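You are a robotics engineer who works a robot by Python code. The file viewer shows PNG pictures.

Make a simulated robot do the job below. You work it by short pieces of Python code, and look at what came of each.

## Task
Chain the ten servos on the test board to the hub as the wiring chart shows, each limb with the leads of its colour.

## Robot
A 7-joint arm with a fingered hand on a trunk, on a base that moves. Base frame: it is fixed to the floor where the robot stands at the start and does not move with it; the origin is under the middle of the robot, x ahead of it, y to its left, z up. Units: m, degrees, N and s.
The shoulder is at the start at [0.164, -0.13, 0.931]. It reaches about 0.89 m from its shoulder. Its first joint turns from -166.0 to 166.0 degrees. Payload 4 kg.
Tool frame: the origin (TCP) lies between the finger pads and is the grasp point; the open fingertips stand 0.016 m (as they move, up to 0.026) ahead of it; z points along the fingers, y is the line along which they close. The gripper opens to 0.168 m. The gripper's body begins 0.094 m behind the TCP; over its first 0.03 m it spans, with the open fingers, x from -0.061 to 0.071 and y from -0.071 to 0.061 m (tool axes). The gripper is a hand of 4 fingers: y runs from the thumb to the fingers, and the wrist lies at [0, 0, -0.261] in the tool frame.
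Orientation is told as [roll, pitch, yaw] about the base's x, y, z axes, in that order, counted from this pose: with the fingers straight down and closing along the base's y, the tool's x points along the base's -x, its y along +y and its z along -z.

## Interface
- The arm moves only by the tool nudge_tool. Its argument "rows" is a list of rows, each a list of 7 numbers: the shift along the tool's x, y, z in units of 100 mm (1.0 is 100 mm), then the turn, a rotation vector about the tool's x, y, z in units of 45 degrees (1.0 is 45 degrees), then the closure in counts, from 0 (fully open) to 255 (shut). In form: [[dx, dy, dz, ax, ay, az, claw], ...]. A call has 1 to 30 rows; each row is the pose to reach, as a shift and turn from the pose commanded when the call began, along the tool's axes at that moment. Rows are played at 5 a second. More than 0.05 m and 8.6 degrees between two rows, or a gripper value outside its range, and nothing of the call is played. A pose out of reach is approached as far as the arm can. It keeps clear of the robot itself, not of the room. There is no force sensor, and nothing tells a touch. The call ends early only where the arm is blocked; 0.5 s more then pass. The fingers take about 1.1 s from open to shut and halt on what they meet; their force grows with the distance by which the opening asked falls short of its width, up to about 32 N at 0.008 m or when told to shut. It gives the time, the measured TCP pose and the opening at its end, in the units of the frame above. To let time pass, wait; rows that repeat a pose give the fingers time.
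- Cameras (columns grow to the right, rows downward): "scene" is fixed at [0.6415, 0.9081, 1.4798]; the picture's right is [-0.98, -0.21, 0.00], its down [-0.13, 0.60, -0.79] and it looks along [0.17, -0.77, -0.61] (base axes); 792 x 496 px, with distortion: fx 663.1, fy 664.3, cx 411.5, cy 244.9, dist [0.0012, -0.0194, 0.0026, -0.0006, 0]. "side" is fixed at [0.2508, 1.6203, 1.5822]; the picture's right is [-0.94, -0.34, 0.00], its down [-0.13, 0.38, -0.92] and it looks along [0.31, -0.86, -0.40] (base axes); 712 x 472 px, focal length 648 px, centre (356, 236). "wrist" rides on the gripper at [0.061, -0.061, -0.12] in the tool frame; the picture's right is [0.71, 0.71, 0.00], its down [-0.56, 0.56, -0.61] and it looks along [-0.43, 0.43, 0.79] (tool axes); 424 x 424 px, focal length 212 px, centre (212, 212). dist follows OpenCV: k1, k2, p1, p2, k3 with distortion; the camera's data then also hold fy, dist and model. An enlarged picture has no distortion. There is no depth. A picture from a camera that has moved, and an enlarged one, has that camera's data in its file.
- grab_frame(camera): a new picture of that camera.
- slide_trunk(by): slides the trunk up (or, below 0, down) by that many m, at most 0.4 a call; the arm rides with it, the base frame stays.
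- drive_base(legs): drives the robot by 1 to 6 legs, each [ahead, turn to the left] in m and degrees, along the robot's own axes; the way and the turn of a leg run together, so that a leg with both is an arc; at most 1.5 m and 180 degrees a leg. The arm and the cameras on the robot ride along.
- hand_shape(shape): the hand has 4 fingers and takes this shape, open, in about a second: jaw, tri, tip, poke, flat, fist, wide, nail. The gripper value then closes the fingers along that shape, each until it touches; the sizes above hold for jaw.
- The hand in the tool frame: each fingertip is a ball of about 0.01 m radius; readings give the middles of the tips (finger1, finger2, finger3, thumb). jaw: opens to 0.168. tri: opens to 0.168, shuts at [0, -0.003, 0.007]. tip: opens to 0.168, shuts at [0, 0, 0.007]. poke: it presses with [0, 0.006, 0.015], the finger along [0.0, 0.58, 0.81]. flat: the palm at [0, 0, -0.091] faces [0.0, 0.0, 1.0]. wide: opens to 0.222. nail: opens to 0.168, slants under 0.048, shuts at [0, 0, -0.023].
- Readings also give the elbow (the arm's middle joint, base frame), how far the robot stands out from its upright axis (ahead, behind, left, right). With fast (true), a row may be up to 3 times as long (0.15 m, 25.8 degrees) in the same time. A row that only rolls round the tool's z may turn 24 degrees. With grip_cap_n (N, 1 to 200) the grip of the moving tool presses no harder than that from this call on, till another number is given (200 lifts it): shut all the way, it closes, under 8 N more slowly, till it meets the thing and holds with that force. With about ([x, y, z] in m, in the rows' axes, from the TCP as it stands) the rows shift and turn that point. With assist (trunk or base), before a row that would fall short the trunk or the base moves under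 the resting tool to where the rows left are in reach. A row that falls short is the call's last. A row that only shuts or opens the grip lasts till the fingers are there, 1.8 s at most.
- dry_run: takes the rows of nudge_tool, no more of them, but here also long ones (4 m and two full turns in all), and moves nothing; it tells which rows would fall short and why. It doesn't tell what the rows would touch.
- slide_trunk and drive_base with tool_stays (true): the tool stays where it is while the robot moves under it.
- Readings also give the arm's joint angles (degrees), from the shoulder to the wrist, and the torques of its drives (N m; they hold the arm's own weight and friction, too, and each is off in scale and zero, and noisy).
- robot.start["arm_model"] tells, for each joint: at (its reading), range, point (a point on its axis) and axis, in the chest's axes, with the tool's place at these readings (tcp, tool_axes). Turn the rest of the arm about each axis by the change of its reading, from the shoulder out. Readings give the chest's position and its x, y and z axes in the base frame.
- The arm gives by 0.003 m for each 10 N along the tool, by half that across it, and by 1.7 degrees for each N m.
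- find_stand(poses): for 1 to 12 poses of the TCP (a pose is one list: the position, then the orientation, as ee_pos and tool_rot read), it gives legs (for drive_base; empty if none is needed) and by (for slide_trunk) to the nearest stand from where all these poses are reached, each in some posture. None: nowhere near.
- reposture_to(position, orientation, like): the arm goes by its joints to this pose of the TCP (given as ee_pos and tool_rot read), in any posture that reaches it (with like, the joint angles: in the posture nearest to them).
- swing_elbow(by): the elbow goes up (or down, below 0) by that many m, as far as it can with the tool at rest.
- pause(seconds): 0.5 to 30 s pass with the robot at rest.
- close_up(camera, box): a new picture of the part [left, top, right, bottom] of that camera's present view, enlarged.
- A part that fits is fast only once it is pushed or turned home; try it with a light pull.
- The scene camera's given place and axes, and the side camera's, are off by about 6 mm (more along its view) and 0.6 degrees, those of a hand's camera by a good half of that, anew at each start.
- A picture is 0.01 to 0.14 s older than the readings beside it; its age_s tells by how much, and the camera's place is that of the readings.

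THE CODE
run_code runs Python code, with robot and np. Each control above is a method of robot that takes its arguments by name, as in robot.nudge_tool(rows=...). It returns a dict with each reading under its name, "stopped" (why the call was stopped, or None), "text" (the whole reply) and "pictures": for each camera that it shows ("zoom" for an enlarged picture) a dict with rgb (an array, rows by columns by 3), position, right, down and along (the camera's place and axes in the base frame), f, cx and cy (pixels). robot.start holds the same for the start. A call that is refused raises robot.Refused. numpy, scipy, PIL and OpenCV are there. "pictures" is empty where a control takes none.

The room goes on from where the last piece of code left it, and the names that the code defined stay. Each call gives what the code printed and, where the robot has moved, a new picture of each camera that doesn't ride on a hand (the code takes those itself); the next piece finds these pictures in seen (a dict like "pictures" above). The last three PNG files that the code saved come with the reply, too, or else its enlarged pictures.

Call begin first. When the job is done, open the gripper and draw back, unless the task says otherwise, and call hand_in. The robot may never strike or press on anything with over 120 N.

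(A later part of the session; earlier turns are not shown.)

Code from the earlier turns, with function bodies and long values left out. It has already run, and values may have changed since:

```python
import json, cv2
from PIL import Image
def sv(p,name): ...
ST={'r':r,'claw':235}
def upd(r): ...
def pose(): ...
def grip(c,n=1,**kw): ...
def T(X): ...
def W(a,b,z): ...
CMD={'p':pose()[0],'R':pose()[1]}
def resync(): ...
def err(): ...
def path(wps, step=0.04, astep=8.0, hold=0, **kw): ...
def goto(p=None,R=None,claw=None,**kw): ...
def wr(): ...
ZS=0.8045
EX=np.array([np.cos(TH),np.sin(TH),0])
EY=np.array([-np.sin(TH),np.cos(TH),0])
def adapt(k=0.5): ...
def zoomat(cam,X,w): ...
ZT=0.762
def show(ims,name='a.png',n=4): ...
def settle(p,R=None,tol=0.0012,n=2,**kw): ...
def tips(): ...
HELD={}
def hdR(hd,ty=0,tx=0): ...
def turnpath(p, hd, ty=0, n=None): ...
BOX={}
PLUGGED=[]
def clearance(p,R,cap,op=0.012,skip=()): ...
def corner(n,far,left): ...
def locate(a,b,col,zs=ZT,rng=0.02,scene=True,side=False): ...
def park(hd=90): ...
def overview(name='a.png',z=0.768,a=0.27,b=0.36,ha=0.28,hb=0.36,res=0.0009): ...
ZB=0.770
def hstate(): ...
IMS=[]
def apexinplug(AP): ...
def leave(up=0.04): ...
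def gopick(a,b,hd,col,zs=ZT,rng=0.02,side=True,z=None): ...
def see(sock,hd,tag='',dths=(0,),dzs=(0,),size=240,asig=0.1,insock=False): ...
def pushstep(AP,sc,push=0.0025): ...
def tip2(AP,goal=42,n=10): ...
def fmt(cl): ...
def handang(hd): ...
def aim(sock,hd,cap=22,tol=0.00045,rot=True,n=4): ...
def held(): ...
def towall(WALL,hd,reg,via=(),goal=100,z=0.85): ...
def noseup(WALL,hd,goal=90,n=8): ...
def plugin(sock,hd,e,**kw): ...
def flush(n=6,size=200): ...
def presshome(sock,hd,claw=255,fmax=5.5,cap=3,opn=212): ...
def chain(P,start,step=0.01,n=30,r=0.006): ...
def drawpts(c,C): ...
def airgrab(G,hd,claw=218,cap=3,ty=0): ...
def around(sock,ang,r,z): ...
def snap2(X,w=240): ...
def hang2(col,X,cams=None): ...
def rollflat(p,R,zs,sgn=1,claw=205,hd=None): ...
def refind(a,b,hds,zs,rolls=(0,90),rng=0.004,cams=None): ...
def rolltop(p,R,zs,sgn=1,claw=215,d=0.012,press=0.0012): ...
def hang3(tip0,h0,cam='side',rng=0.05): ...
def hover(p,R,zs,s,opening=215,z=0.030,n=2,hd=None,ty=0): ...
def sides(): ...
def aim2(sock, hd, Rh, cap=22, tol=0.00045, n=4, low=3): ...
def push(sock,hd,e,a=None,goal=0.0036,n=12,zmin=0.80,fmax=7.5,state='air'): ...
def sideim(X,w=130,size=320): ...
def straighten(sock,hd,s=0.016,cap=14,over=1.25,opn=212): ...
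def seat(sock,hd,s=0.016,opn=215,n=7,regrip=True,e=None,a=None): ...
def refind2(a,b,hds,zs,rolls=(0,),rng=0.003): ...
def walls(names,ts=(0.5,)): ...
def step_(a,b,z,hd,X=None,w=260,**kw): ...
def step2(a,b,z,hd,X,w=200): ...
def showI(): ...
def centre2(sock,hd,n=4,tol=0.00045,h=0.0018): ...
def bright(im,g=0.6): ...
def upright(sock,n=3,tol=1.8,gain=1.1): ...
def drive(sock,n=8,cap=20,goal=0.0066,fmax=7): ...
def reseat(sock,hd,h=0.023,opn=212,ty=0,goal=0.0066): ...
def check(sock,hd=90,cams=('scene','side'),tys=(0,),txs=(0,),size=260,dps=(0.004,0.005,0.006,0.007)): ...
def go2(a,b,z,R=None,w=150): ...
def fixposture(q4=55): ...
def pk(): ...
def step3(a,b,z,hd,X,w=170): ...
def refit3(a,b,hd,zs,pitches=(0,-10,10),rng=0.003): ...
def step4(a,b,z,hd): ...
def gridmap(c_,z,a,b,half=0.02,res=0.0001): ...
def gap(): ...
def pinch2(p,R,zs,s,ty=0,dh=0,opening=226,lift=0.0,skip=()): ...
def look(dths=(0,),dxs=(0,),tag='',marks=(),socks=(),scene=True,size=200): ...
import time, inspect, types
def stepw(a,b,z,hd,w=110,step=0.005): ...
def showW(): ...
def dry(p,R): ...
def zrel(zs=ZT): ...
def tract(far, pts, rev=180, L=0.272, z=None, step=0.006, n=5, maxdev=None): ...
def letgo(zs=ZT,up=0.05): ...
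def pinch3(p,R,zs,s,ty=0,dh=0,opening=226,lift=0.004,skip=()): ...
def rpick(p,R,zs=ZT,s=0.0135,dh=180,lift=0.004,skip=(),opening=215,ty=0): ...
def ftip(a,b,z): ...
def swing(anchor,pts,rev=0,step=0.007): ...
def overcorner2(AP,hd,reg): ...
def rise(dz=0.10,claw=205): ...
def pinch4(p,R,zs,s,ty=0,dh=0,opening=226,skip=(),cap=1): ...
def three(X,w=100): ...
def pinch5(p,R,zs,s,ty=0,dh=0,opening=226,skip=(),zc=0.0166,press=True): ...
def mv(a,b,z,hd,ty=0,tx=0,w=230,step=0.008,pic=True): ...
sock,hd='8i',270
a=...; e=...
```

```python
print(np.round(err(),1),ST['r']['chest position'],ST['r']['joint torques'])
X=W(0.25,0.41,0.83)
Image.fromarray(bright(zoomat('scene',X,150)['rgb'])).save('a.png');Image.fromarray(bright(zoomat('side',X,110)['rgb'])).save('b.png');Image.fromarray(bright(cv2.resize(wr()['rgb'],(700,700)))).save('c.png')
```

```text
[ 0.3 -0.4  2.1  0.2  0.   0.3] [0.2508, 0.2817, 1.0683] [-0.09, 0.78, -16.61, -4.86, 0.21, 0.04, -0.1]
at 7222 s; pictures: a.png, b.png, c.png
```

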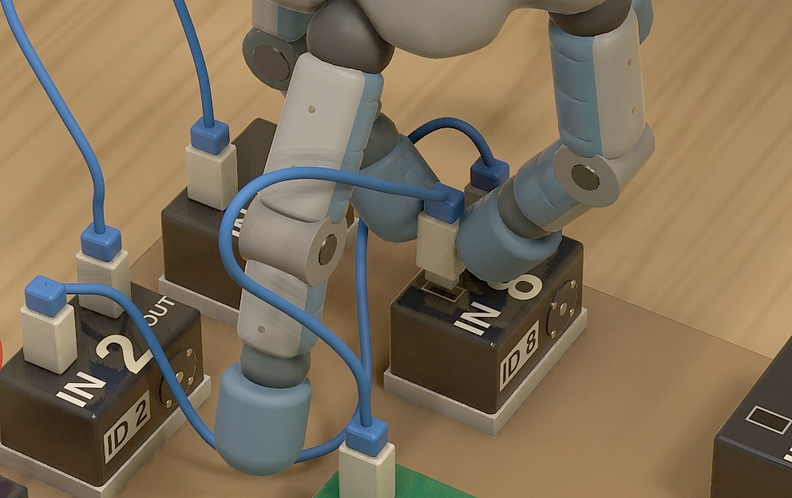

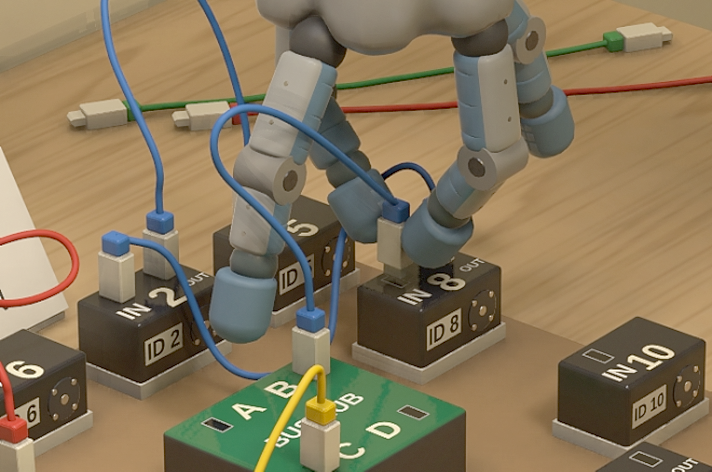

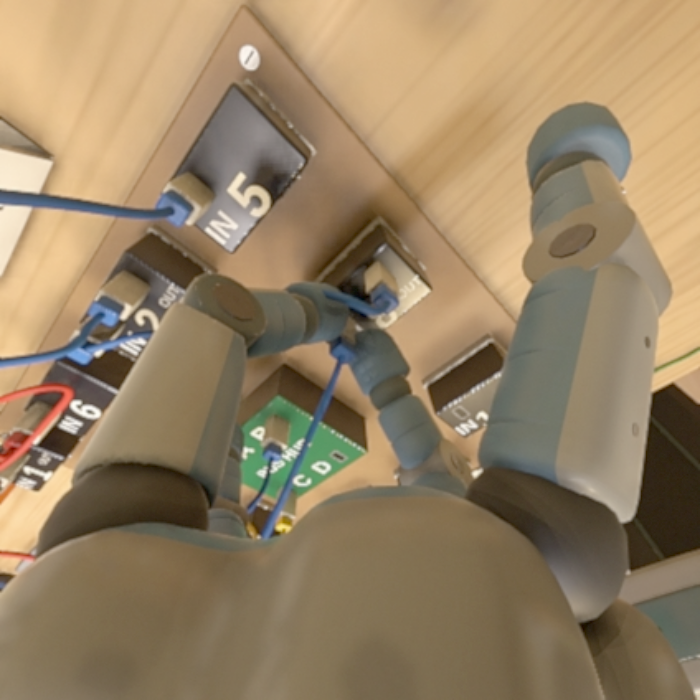

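```python
adapt(0.8)
e,a=push(sock,hd,e,a,n=10)
if e[2]<-0.0033: seat(sock,hd,regrip=False,e=e,a=a,opn=220)
flush(7,170)
```

```text
down tip [ 0.2 -0.1 -1.1] ang [ 1.1 -2.9 -0.3] | piv 96 s 14.3 off 2.0 [64, 119, 102] errz 0.5 w 11.2 
push tip [ 0.3 -0.3 -1.7] ang [ 1.9 -0.2  0.2] | piv 93 s 13.7 off 1.8 [58, 117, 101] errz 1.7 w 11.3 
push tip [ 0.2 -0.1 -2.7] ang [1.9 1.2 0.4] | piv 92 s 14.5 off 2.3 [55, 117, 102] errz 2.2 w 11.4 
push tip [ 0.3 -0.4 -3.7] ang [ 2.  -1.2 -0.1] | piv 94 s 12.7 off 1.6 [44, 109, 89] errz 3.9 w 11.5 
z 0.8273 front [98.  5.] rear [-98.   6.]
seat tip [ 0.3 -0.2 -6. ] ang [1.4 1.5 0.1] | piv 91 s 14.1 off 2.1 [55, 106, 89] errz 1.6 w 11.5 
seat tip [ 0.5 -0.3 -7.1] ang [ 0.8 -0.4  0. ] | piv 93 s 13.5 off 1.9 [64, 99, 99] errz 2.1 w 11.5 
seat tip [ 0.3 -0.3 -7.1] ang [ 0.4 -0.4  0.2] | piv 93 s 13.1 off 2.0 [56, 115, 92] errz 3.6 w 11.8 
insock tip [ 0.2 -0.2 -6.9] ang [ 0.3  0.2 -0.2] | piv 93 s 19.4 off 1.4 y -1.1 [91, 128, 118]
DEPTH 6.9
at 7240 s; pictures: scene, side, a.png
```

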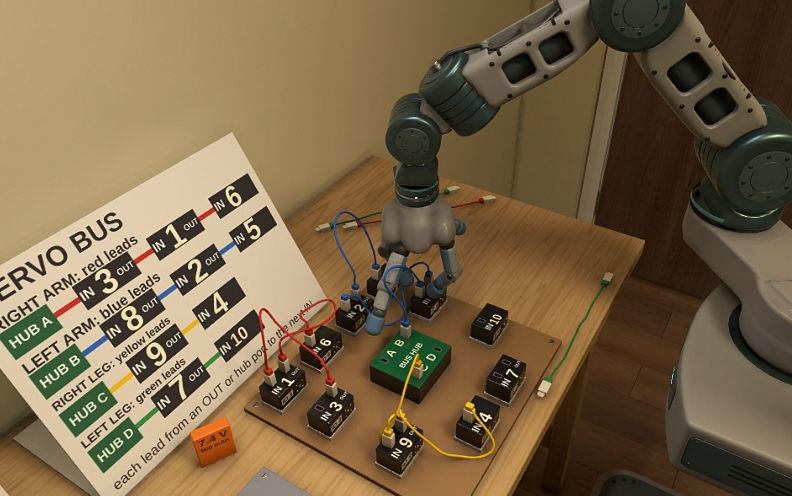

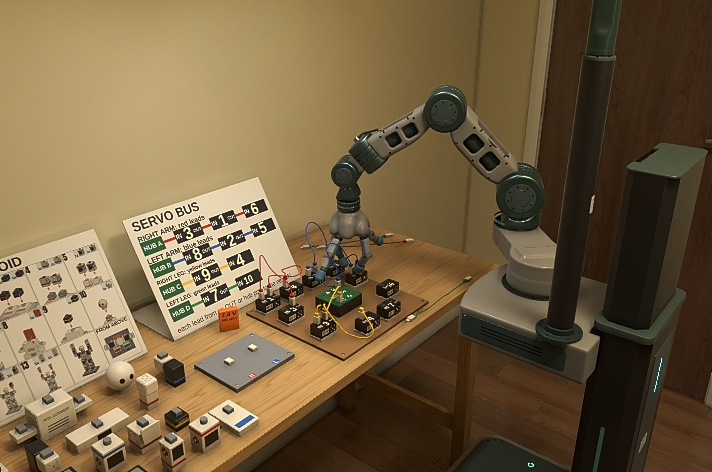

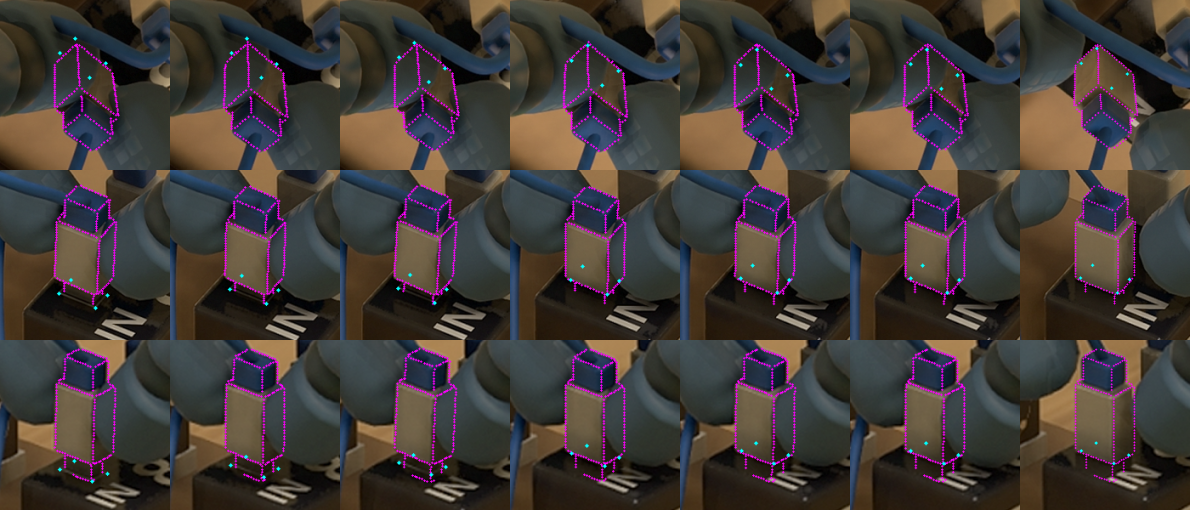

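```python
I=[];X=W(0.235,0.43,0.86)
for dz in (0.03,0.035,0.04):
    goto(CMD['p']+[0,0,dz],claw=212,step=0.006,hold=1);I.append(snap2(X,240))
show([i[0] for i in I]+[i[1] for i in I],'c.png',n=3)
```

```text
at 7245 s; pictures: scene, side, c.png
```

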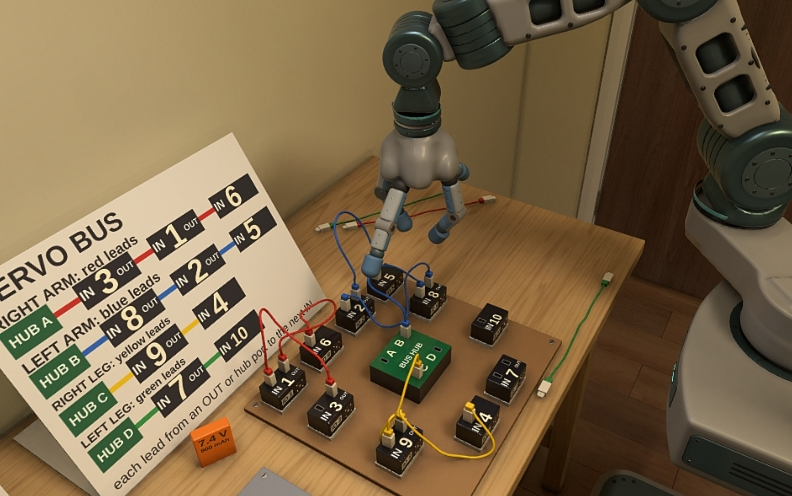

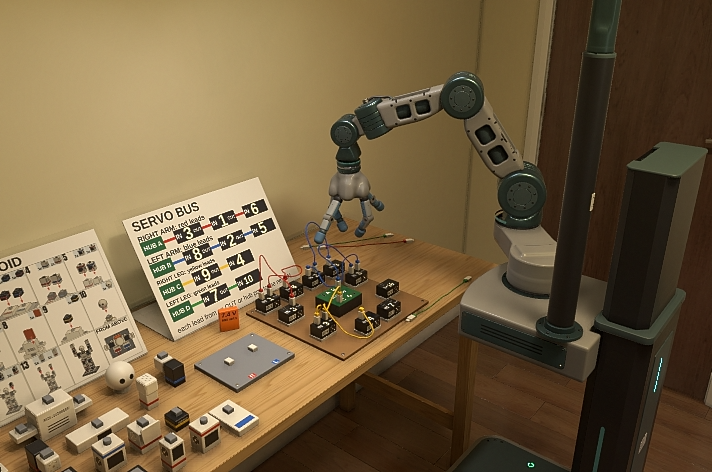

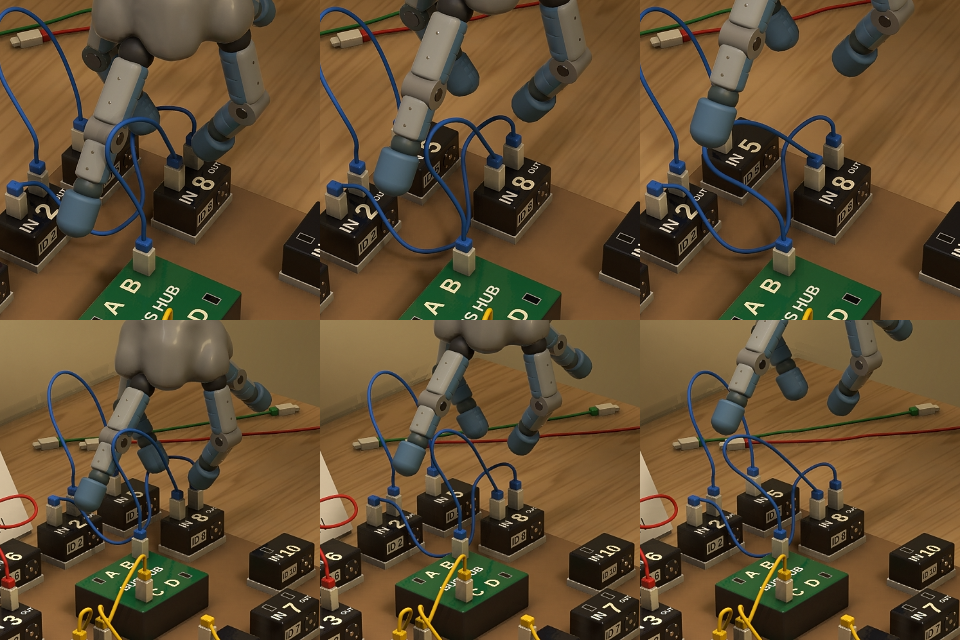

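```python
goto(CMD['p']+[0,0,0.03]);path(turnpath(W(0.18,0.20,0.97),250));park(220);IMS.clear()
for s_ in ('8i','8o','B','2i'): check(s_,size=200)
flush(4);overview('b.png')
sv(zoomat('side',W(0.2,0.52,0.83),200),'c.png');print(PLUGGED,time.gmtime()[3:5])
```

```text
8i tip [ 0.1  0.3 -6.6] top leans a -0.0 b -0.1 deg [108, 104] alt [(6.8, 212), (6.6, 212), (6.7, 209), (6.8, 209)]
8o tip [ 0.2  0.2 -6.3] top leans a -0.5 b 0.8 deg [102, 84] alt [(6.3, 186), (6.5, 181), (6.5, 179), (6.4, 174)]
B tip [ 0.3  0.3 -6.1] top leans a -0.7 b 0.9 deg [105, 104] alt [(6.2, 209), (6.1, 209), (6.3, 208)]
2i tip [ 0.   0.1 -6.9] top leans a -0.2 b -0.3 deg [113, 118] alt [(6.9, 231), (6.9, 226), (6.7, 223), (6.8, 221)]
['8o', '2i', '6i', '1o', '3o', '1i', '9o', '4i', '2o', '5i', 'C', '9i', 'B', '8i'] (6, 58)
at 7248 s; pictures: scene, side, a.png, b.png, c.png
```

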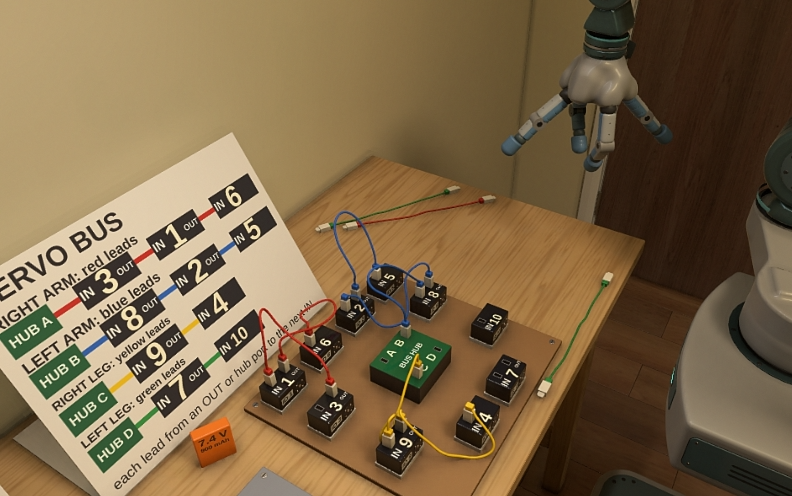

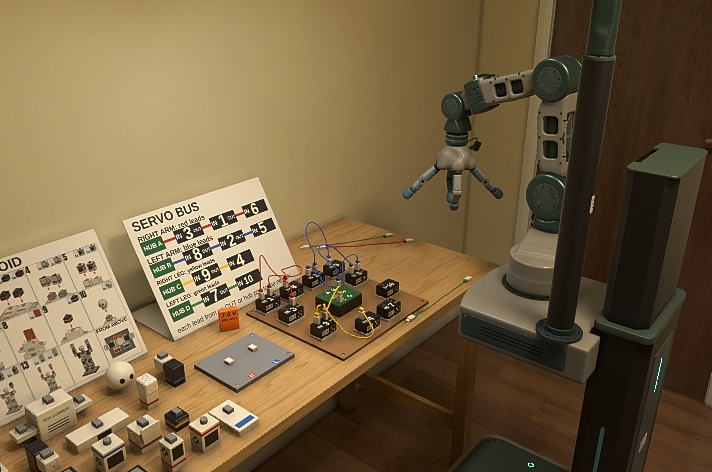

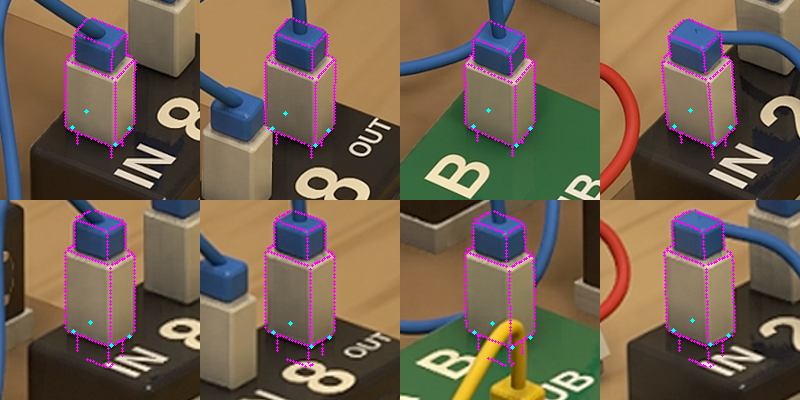

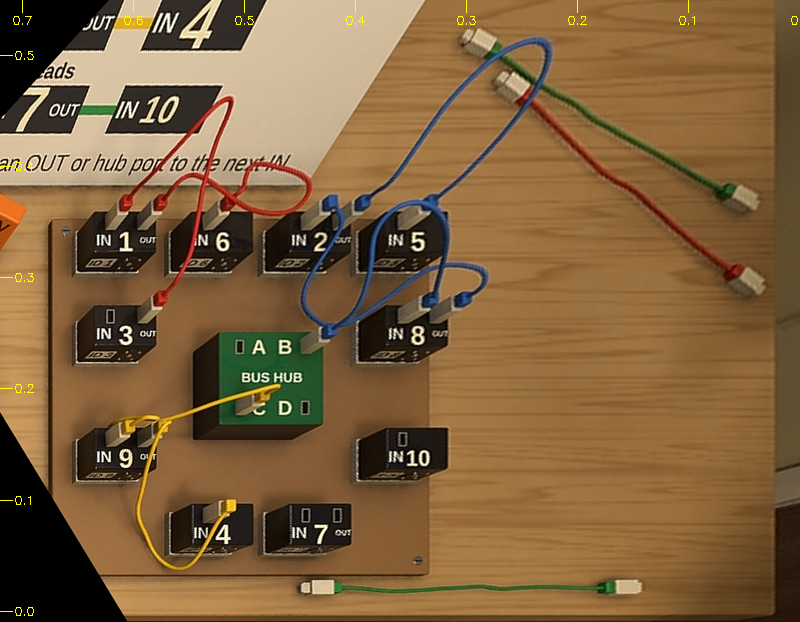

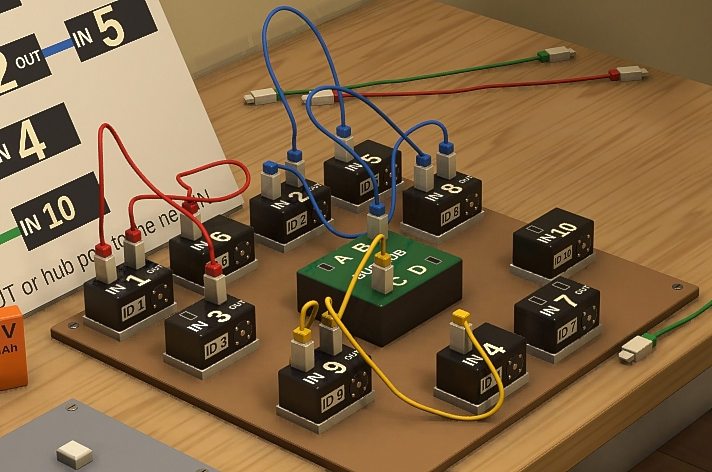

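```python
def trunkup(z=1.082):
    dz=z-ST['r']['chest position'][2]
    if dz>0.008: upd(robot.slide_trunk(by=float(dz),tool_stays=True));resync()
def pick(p,R,zs=ZT,s=0.0135,dh=0,skip=(),opening=215,ty=0,lift=0.0205):
    zz=R[:,2];h=np.degrees(np.arctan2(zz@EY,zz@EX));hh=h+dh;hh+=360*round((ST['hd']-hh)/360);G=np.r_[(p-zz*s)[:2],0]
    settle(G+[0,0,zs+0.036],hdR(hh,ty),claw=opening,step=0.008,grip_cap_n=1);ST['hd']=hh
    c=T(p-zz*0.00975);p,R,ims=refind(c[0],c[1],(h,),zs,rolls=(0,),rng=0.002);show(ims,'b.png')
    G=pinch5(p,R,zs,s,ty=ty,dh=dh,skip=skip)
    for k in range(2):
        if ST['r']['grip_width']<0.0145 and gap()<0.032: break
        goto(CMD['p']+[0,0,0.0005],hold=3);print('  up',zrel(zs),tips())
    goto(G+[0,0,zs+0.0136],step=0.0012,hold=2);print('pressed',zrel(zs),np.round(err()[:3],1),tips())
    goto(G+[0,0,zs+lift],step=0.001,hold=1);held();print('lifted',tips());return p,R
trunkup()
p,R=gopick(0.297,0.047,230,'red',ZT,side=False)
p,R=pick(p,R,s=0.0138)
far=tract((0.472,0.262),[(0.22,0.045),(0.15,0.07),(0.10,0.12),(0.07,0.19,0.79),(0.06,0.27,0.80)],rev=0)
overview()
```

```text
guess 1.51 0.2990 0.0442 -126
centre [0.2984 0.0446 0.7642] heading -128.2 down 0.1 widthaxis az 141.8 el -1.0 [165, 138]
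centre [0.2968 0.0444 0.7648] heading -127.6 down -1.1 widthaxis az 142.3 el 0.2 [147, 87, 99]
{'rear': (15.8, 'table'), 'front': (15.8, 'table')}
closed at 17.5 [ 0.7 -1.3  0.9] w 10.4 side x 120 z -10.3 | f2 [ 0.9 14.   6. ] th [ -0.2 -14.5   6.2]
pressed 15.7 [ 0.  -0.9  2.1] w 10.9 side x 123 z -10.2 | f2 [ 0.9 14.   6. ] th [ -0.2 -14.5   6.2]
lifted w 10.5 side x 123 z -10.2 | f2 [-0.2 15.1  6.5] th [ -0.2 -14.5   6.2]
Traceback (most recent call last):
  File "code384", line 17, in <module>
    far=tract((0.472,0.262),[(0.22,0.045),(0.15,0.07),(0.10,0.12),(0.07,0.19,0.79),(0.06,0.27,0.80)],rev=0)
  File "code338", line 11, in tract
    if len(wps)==n or k==m: path(wps,step=step,astep=3);wps=[];held()
                                                               ~~~~^^
  File "code162", line 2, in held
    if ST['r']['grip_width']<0.004: raise RuntimeError('dropped')
                                    ^^^^^^^^^^^^^^^^^^^^^^^^^^^^^
RuntimeError: dropped
at 7274 s; pictures: scene, side, b.png
```

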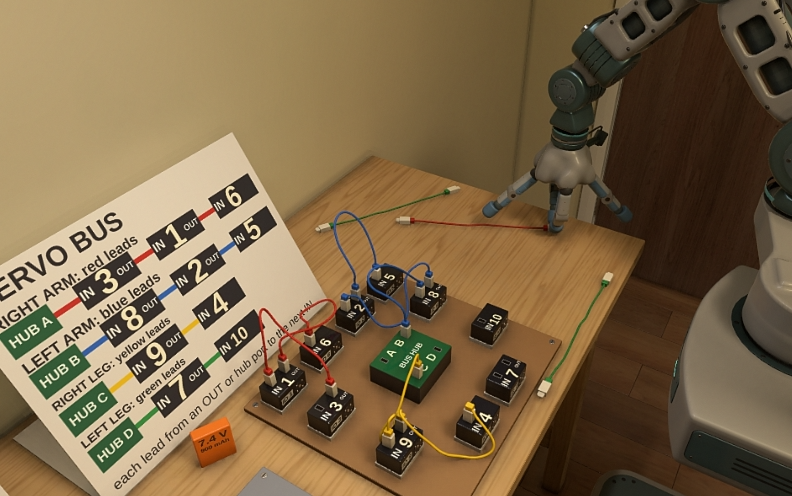

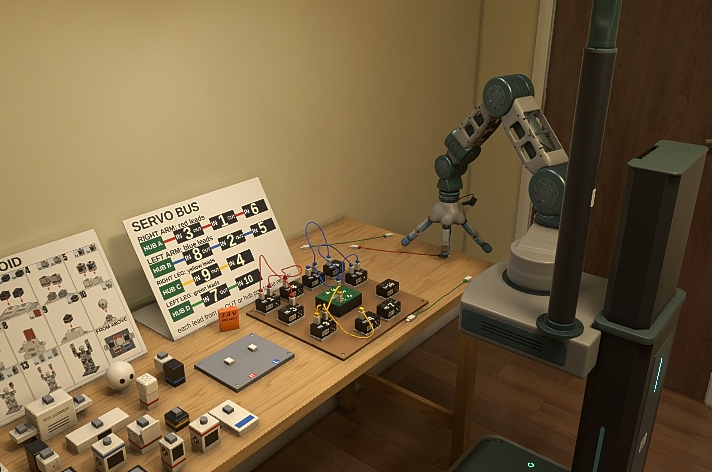

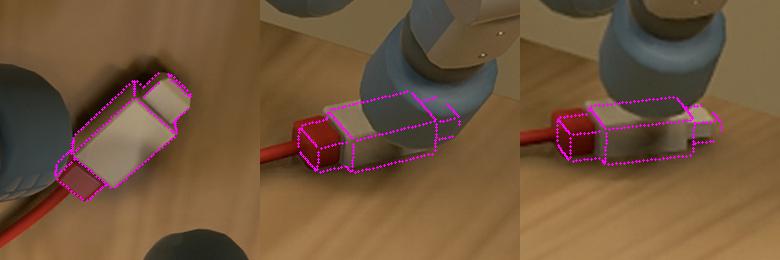

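```python
goto(CMD['p']+[0,0,0.045],claw=200,step=0.012,hold=2);print(T(pose()[0]),ST['hd'])
q_=T(pose()[0]);p,R,ims=locate(q_[0]+0.005,q_[1],'red',zs=ZT,rng=0.03,side=False);show(ims,'c.png')
def refresh(zs=ZT,lift=0.0205):
    goto(np.r_[CMD['p'][:2],zs+0.0138],step=0.0015,hold=2);goto(np.r_[CMD['p'][:2],zs+lift],step=0.0015,hold=1);held()
p,R=pick(p,R,s=0.0145)
far=np.array((0.385,0.205))
for pt in [(0.11,0.10),(0.075,0.14),(0.055,0.19)]:
    far=tract(far,[pt],rev=0,step=0.005);refresh()
ST['reg']=None;IMS.clear();look((0,8,-8),(0,0.002,-0.002),tag='held');overview()
```

```text
[0.1502 0.07   0.8281] 207.6976098654933
guess 1.48 0.1520 0.0692 -150
centre [0.1517 0.0692 0.7649] heading -152.8 down 0.3 widthaxis az 117.2 el 1.9 [157, 110]
centre [0.1525 0.0682 0.7646] heading -152.7 down -0.6 widthaxis az 117.3 el 0.9 [154, 74, 69]
{'rear': (15.8, 'table'), 'front': (15.8, 'table')}
closed at 16.6 [0.3 0.1 0. ] w 8.9 side x 123 z -11.1 | f2 [-0.5 15.7  7.1] th [  0.6 -13.    7. ]
pressed 16.5 [0.5 0.  2.9] w 9.8 side x 122 z -11.2 | f2 [-0.5 15.7  7.1] th [  0.9 -12.1   7. ]
lifted w 9.7 side x 122 z -11.2 | f2 [-0.5 15.7  7.1] th [  0.1 -13.    7. ]
far end about [0.364 0.196] hd 201 w 9.7 side x 122 z -11.2 | f2 [-0.5 15.7  7.1] th [  0.1 -13.    7. ]
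far end about [0.342 0.191] hd 191 w 9.9 side x 122 z -11.2 | f2 [-0.5 15.7  7.1] th [  0.1 -13.3   6.3]
far end about [0.327 0.19 ] hd 180 w 10.6 side x 122 z -11.2 | f2 [ 0.3 16.4  7. ] th [  0.1 -13.3   6.3]
held piv -0 s 14.4 off 9.3 lean 1 tw -0 y -1.5 [117, 68] w 10.6
at 7311 s; pictures: scene, side, c.png, b.png, a.png
```

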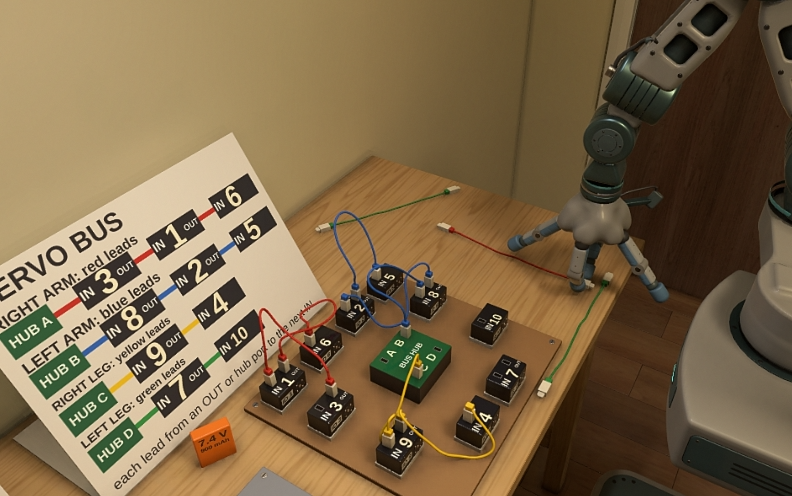

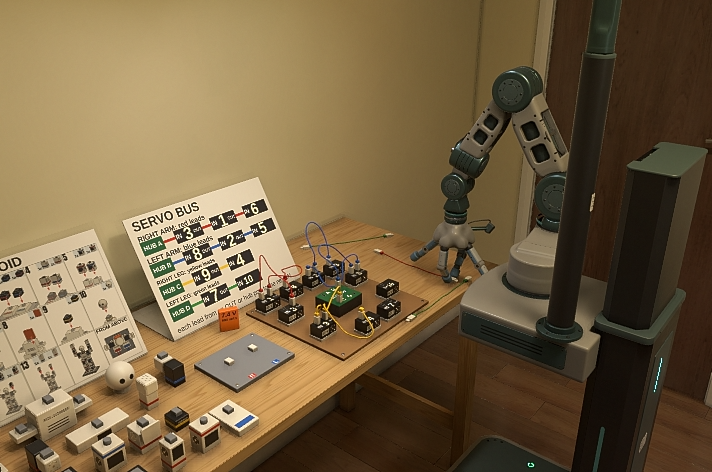

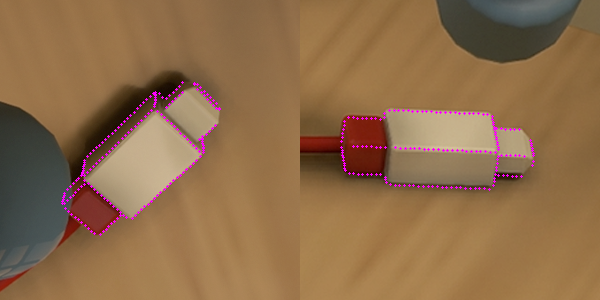

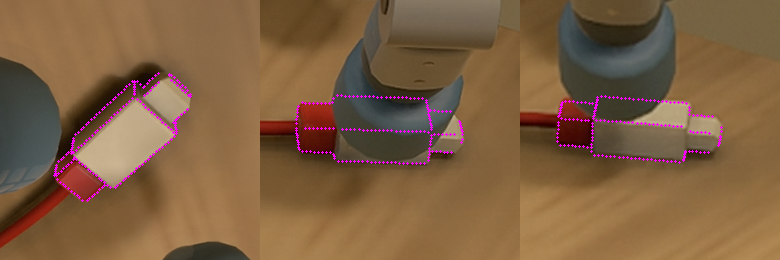

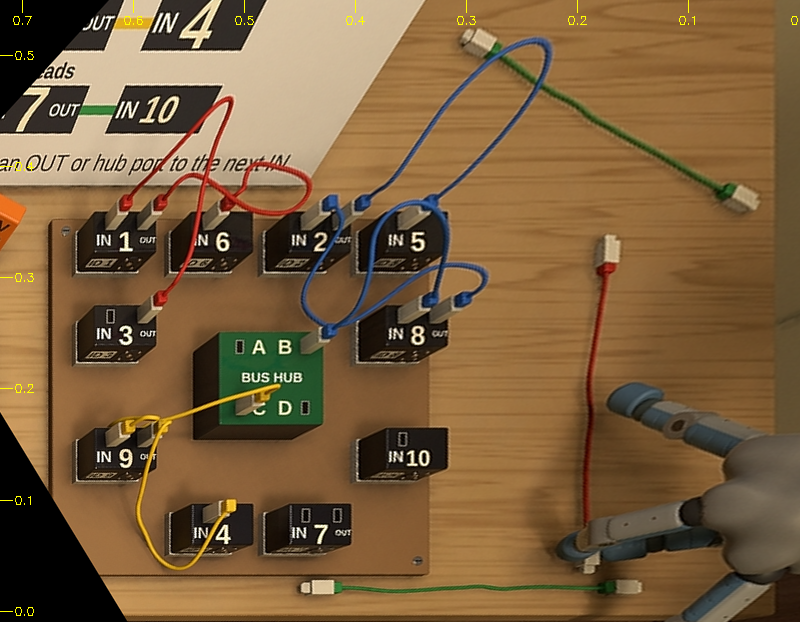

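```python
far=np.array((0.325,0.172))
for pt in [(0.058,0.25),(0.065,0.30)]:
    far=tract(far,[pt],rev=0,step=0.005);refresh()
def edgeseat(E,hd,tx,reg,zb=0.0122,x=0.0):
    Rg=hdR(hd,0,tx);ST['hd']=hd;ST['reg']=reg
    top=E-Rg@[x,0,0.0215]
    goto(np.r_[CMD['p'][:2],top[2]],step=0.003);goto(top,Rg,step=0.004,astep=2.5,hold=1);held()
    adapt(0.5);goto(top,Rg,hold=1)
    look((0,8,-8),(0,0.002,-0.002),tag='above',marks=[E])
    y=apexinplug(E)[1][1]
    for z in (0.0155,zb):
        goto(E-Rg@[x,0,z]+Rg[:,1]*np.clip(y,-0.002,0.002),step=0.0015,hold=2);print(np.round(err()[:3],1),tips());held()
        look((0,8,-8),(0,0.002),tag='edge',marks=[E])
IMS.clear();E=W(0.075,0.3352,ZB)
print(fmt(clearance(E-hdR(172,0,-15)@[0,0,0.012],hdR(172,0,-15),1)))
try: edgeseat(E,172,-15,'10i')
finally: flush(3,260)
```

```text
far end about [0.319 0.174] hd 164 w 10.6 side x 122 z -11.2 | f2 [-0.5 15.9  7.6] th [  0.1 -13.3   6.3]
far end about [0.308 0.178] hd 153 w 10.6 side x 122 z -11.2 | f2 [-0.6 16.3  8.2] th [  0.1 -13.3   6.3]
{'rear': (14.6, 'board'), 'pinch': (23.2, 's10'), 'front': (19.5, 'table')}
above piv -0 s 14.8 off 8.4 lean 1 tw 2 y -1.5 [107, 76, 65] w 10.3 NOREG apex [ -7.1   0.8 -13.9]
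[ 0.8 -0.   0.6] w 10.4 side x 122 z -11.2 | f2 [-0.9 16.   7.2] th [  0.4 -11.6   5.9]
edge piv -0 s 16.8 off 4.2 lean 1 tw 7 y -0.1 [52, 67, 58] w 10.4  apex [ -6.   -4.  -14.6]
[ 0.1 -0.2  1.4] w 10.6 side x 122 z -11.2 | f2 [ 1.1 17.7  6.5] th [  0.4 -11.6   5.9]
edge piv 0 s 16.4 off 3.0 lean 1 tw 14 y -1.1 [73, 63, 70] w 10.6  apex [ -6.   -3.2 -14.6]
at 7330 s; pictures: scene, side, a.png
```

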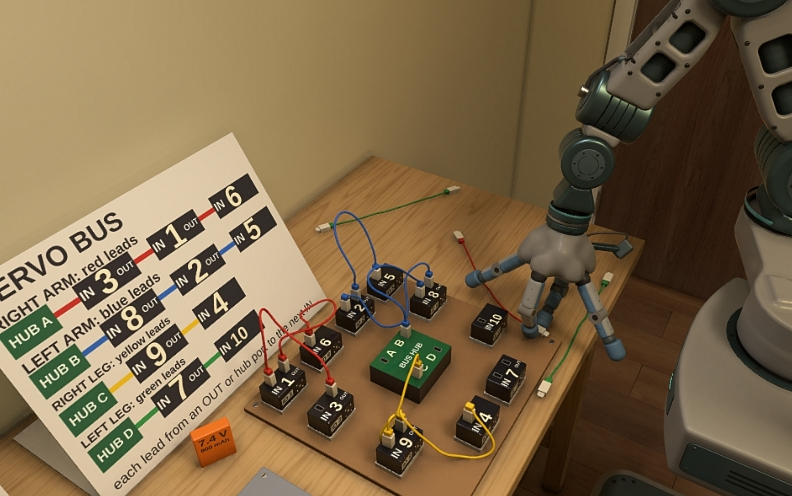

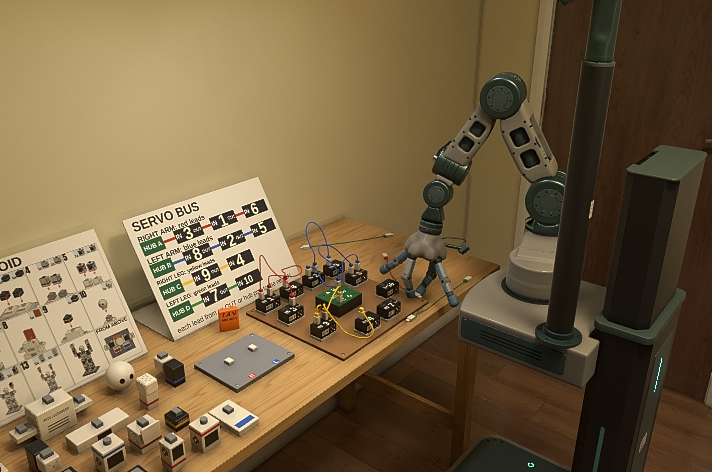

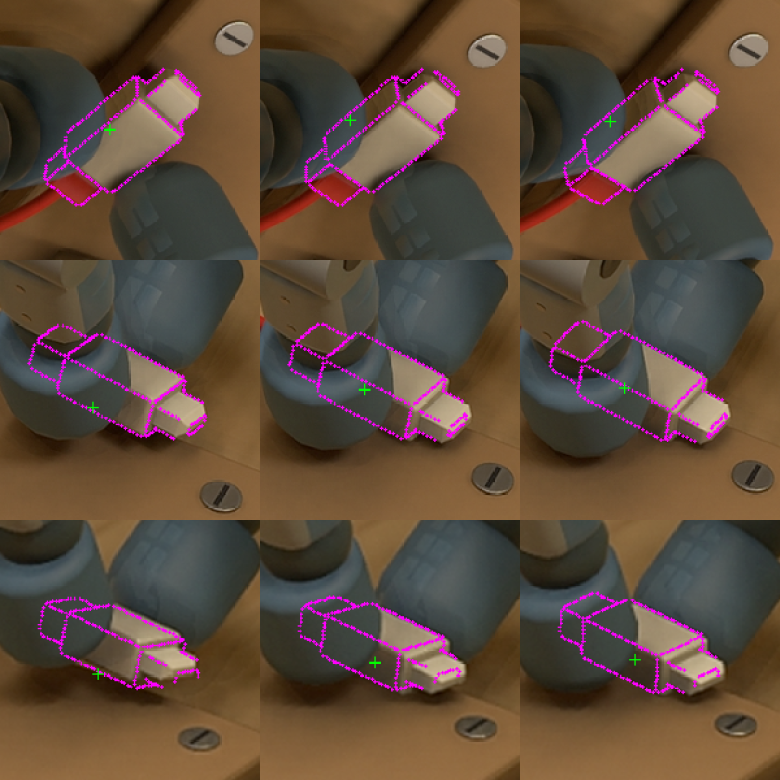

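```python
IMS.clear()
goto(CMD['p']+[0,0,0.012],step=0.002,hold=1);held()
goto(W(0.075,0.335,0.81),hdR(160),step=0.005,astep=3,hold=1);ST['hd']=160;held()
look((0,8,-8),(0,0.002,-0.002),tag='lifted');flush(1,300);print(tips())
```

```text
lifted piv -2 s 15.6 off 5.1 lean 1 tw 18 y -1.7 [97, 91, 91] w 10.5  
w 10.5 side x 122 z -11.2 | f2 [-0.3 15.5  5.6] th [ -0.3 -12.5   6.3]
at 7333 s; pictures: scene, side, a.png
```

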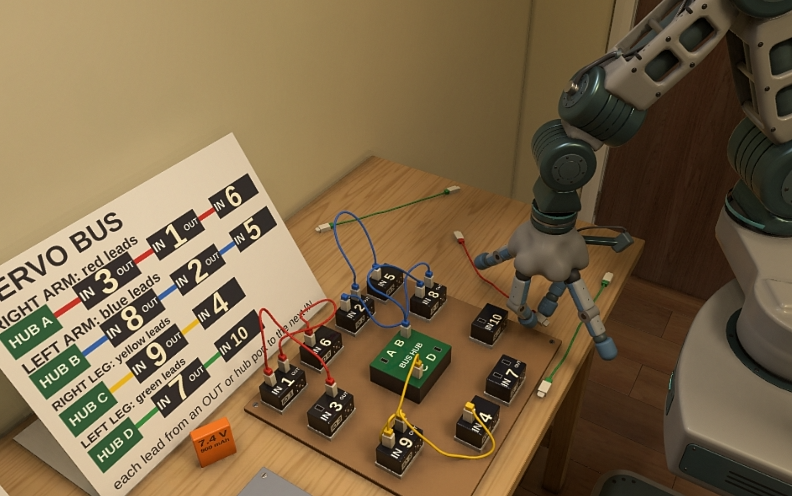

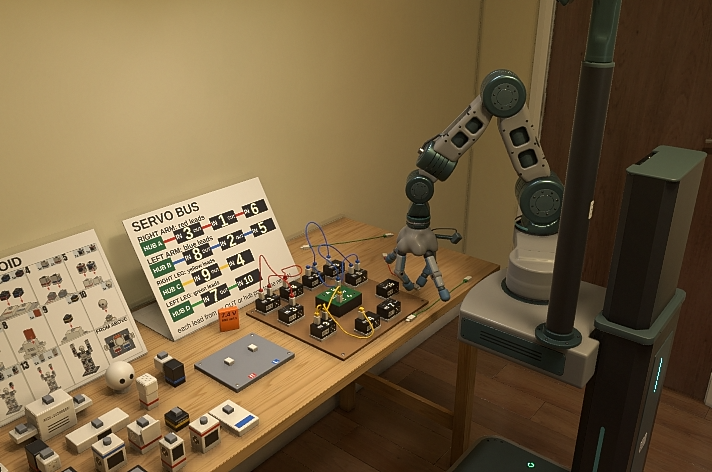

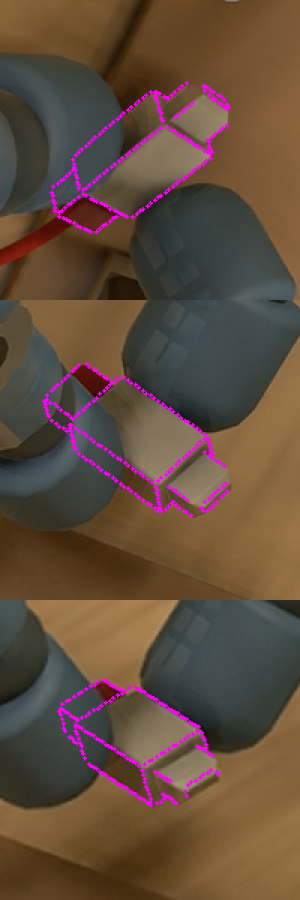

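```python
IMS.clear();AP=corner('s10',0,1)
for a_,b_,z_,h_ in ((0.078,0.35,0.832,152),(0.09,0.385,0.838,143)):
    path(turnpath(W(a_,b_,z_),h_),step=0.006,astep=3);held()
overcorner2(AP,138,'10i')
# first pushes with the apex a little to the low side
for k in range(2):
    th,s_,off,_,tw,_=hstate();A=HELD['Rt'].T@(AP-HELD['pt'])
    Ad=HELD['p']+HELD['R']@[-0.0037+0.0018,np.clip(tw/18,-1,1)*0.0025,-0.017]
    print(np.round(A*1000,1),np.round(Ad*1000,1))
    goto(CMD['p']+HELD['Rt']@((A-Ad)*[1,1,0]),step=0.003);goto(CMD['p']+HELD['Rt']@((A-Ad)*[0,0,1]),step=0.002,hold=1)
    look((0,8),(0,0.002),tag='level',marks=[AP]);held()
flush(4,240)
```

```text
over piv -2 s 14.5 off 6.6 lean 1 tw 16 y -3.1 [97, 102, 105] w 10.4  apex [-14.    2.3 -19.5]
[-4.2 -0.5 26.5] [-2.1  2.7 14.7]
level piv 12 s 15.7 off 4.6 lean -0 tw 9 y -1.8 [71, 88, 95] w 10.3  apex [ -4.1   1.  -16. ]
[-2.2  1.4 13.8] [-2.7  2.  11.5]
level piv 8 s 16.0 off 3.0 lean 0 tw -1 y -2.0 [104, 109, 87] w 10.1  apex [ -4.5   0.6 -16.9]
at 7344 s; pictures: scene, side, a.png
```

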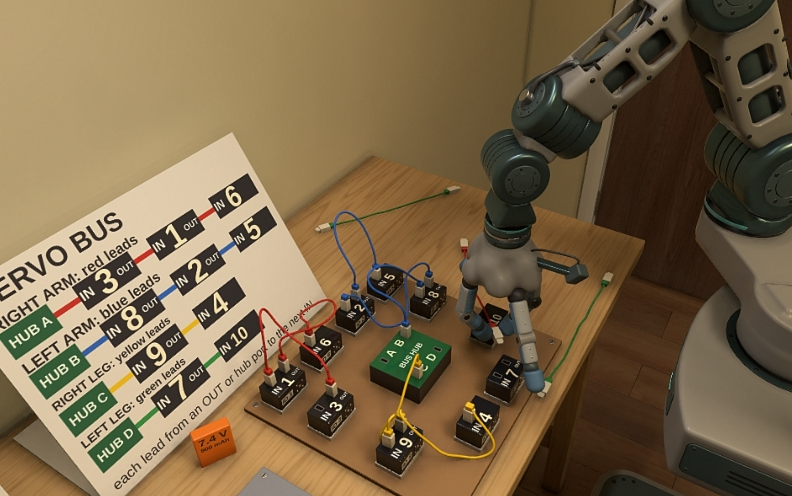

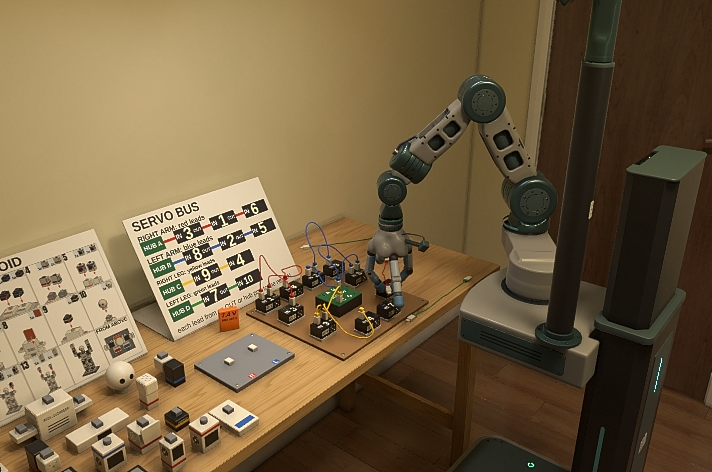

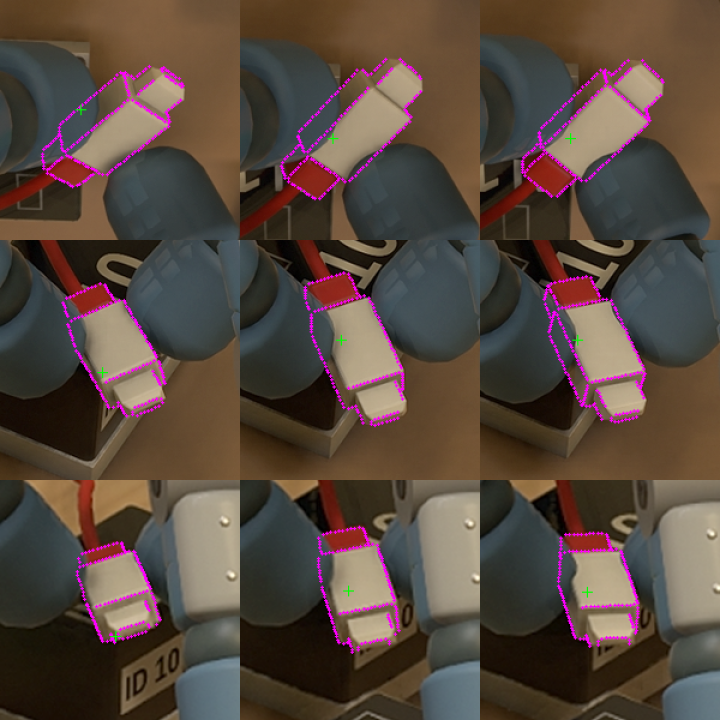

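```python
IMS.clear()
try:
    tip2(AP)
    if hstate()[2]>0.0009 and hstate()[0]<58: pushstep(AP,0.0235,0.0022)
    leave(0.035);held()
    WALL=W(0.131,BOX['s10'][2],ZS)
    towall(WALL,90,'10i',via=[(W(0.11,0.38,0.855),120)],goal=99,z=0.855)
finally: flush(10,120)
```

```text
push 26 piv 22 s 16.0 off 0.9 lean 1 tw -2 y -1.3 [94, 103, 103] w 10.8  apex [ -3.9   0.6 -25.3]
push 26 piv 38 s 15.3 off 0.3 lean 1 tw -2 y -0.9 [85, 87, 85] w 10.8  apex [ -3.3   0.1 -25.4]
push 26 piv 54 s 16.0 off 0.9 lean 1 tw -1 y -1.4 [79, 97, 43] w 9.9  apex [ -4.2  -0.1 -25.1]
carried piv 38 s 15.6 off 0.3 lean 0 tw -3 y -1.1 [80, 83, 93] w 9.9  
wall piv 38 s 15.7 off 0.5 lean 1 tw -3 y -1.1 [82, 84, 100] w 9.9  
down piv 38 s 15.7 off 0.5 lean 1 tw -3 y -1.1 [83, 90, 86] w 9.9  
nose piv 56 s 15.2 off 0.1 lean 2 tw -3 y -0.8 [79, 84, 65] w 9.9  
     wall [14.3  0.3 17. ] nose [13.7  1.2 21. ]
nose piv 71 s 15.3 off 0.8 lean -1 tw -2 y -0.9 [67, 85, 50] w 9.9  
     wall [ 8.5  0.5 21.6] nose [ 8.1  0.6 24.5]
nose piv 83 s 14.6 off 0.5 lean -3 tw -0 y -0.5 [45, 84, 68] w 9.9  
     wall [ 3.2  0.2 22.8] nose [ 4.1 -0.5 25.1]
nose piv 95 s 14.4 off 1.1 lean -4 tw 2 y -0.6 [47, 63, 70] w 9.9  
     wall [-0.9  0.2 22.3] nose [-0.7 -0.9 25.2]
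nose piv 101 s 14.0 off 1.3 lean -6 tw 4 y -0.3 [43, 58, 57] w 9.9  
     wall [-3.2 -0.  21.2] nose [-2.8 -1.8 24.5]
after piv 92 s 14.1 off 1.0 lean -4 tw 2 y -0.4 [53, 76, 65] w 9.9
at 7365 s; pictures: scene, side, a.png
```

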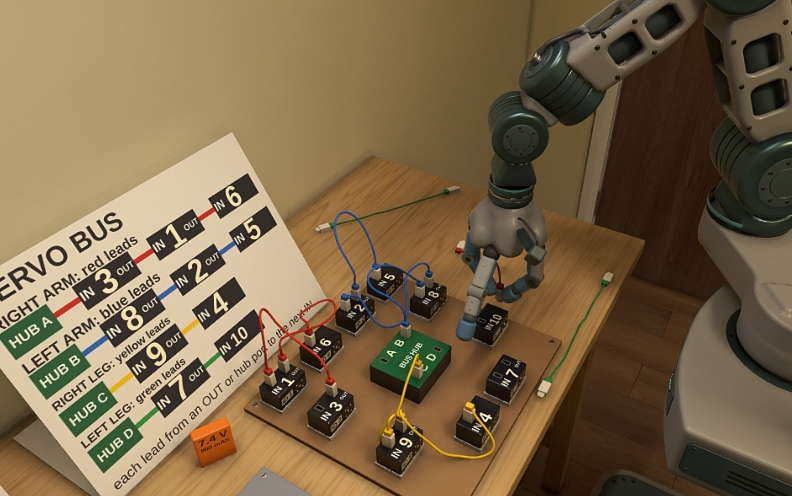

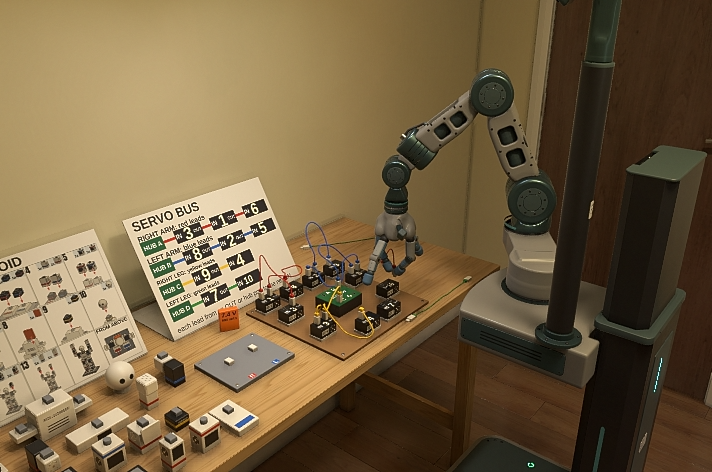

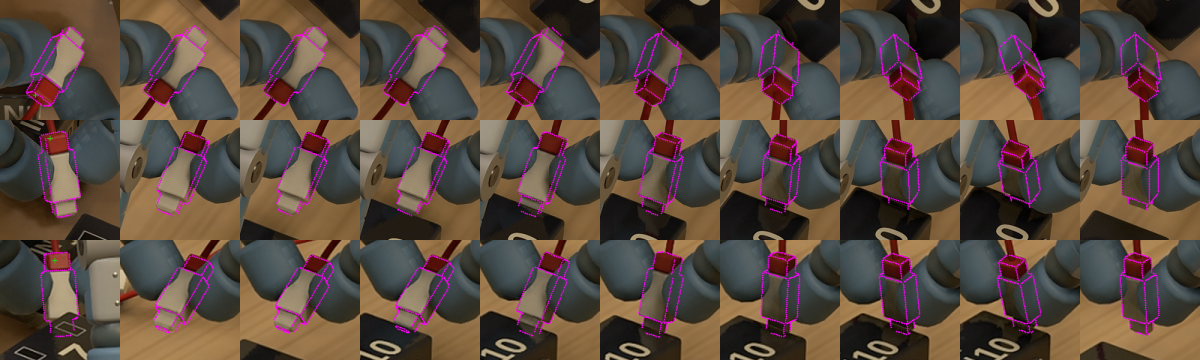

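```python
grip(255,3,grip_cap_n=5);grip(255,3,grip_cap_n=8);trunkup(1.095)
for a_,b_,z_,h_ in ((0.145,0.31,0.88,100),(0.18,0.27,0.94,120),(0.21,0.23,1.0,140),(0.21,0.22,1.04,160),(0.19,0.22,1.07,200),(0.15,0.24,1.075,255)):
    path(turnpath(W(a_,b_,z_),h_),step=0.01,astep=4);held()
upd(robot.pause(seconds=2));print(tips(),ST['r']['joint angles'],ST['r']['chest position'])
X=pose()[0]-[0,0,0.11]
show([cv2.resize(zoomat('side',X,230)['rgb'][:,120:592],(480,480)),cv2.resize(zoomat('scene',X,380)['rgb'][:,147:645],(480,480))],'b.png',n=2)
for q_ in ((0.10,0.5,1.10),(0.12,0.72,1.10),(0.175,0.76,1.09),(0.175,0.76,1.0)): print(q_,dry(W(*q_),hdR(265))[:150])
```

```text
w 6.9 side x 98 z 5.4 | f2 [ 0.7 11.5  6.1] th [ 0.1 -9.2  5.2] [65.5, -77.0, 1.2, 99.8, -0.1, 78.8, -153.1] [0.2487, 0.2811, 1.0947]
(0.1, 0.5, 1.1) every row is in reach
fingertips at the last pose, as now bent (base frame): [[0.649, 0.225, 1.096], [0.678, 0.318, 1.095], [0.73, 0.402, 1.096], [0.6
(0.12, 0.72, 1.1) every row is in reach
fingertips at the last pose, as now bent (base frame): [[0.742, 0.425, 1.096], [0.772, 0.518, 1.095], [0.823, 0.602, 1.096], [0.
(0.175, 0.76, 1.09) every row is in reach
fingertips at the last pose, as now bent (base frame): [[0.807, 0.444, 1.086], [0.837, 0.538, 1.085], [0.889, 0.622, 1.086], [0.
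(0.175, 0.76, 1.0) every row is in reach
fingertips at the last pose, as now bent (base frame): [[0.807, 0.445, 0.996], [0.837, 0.538, 0.995], [0.889, 0.622, 0.996], [0.
at 7384 s; pictures: scene, side, b.png
```

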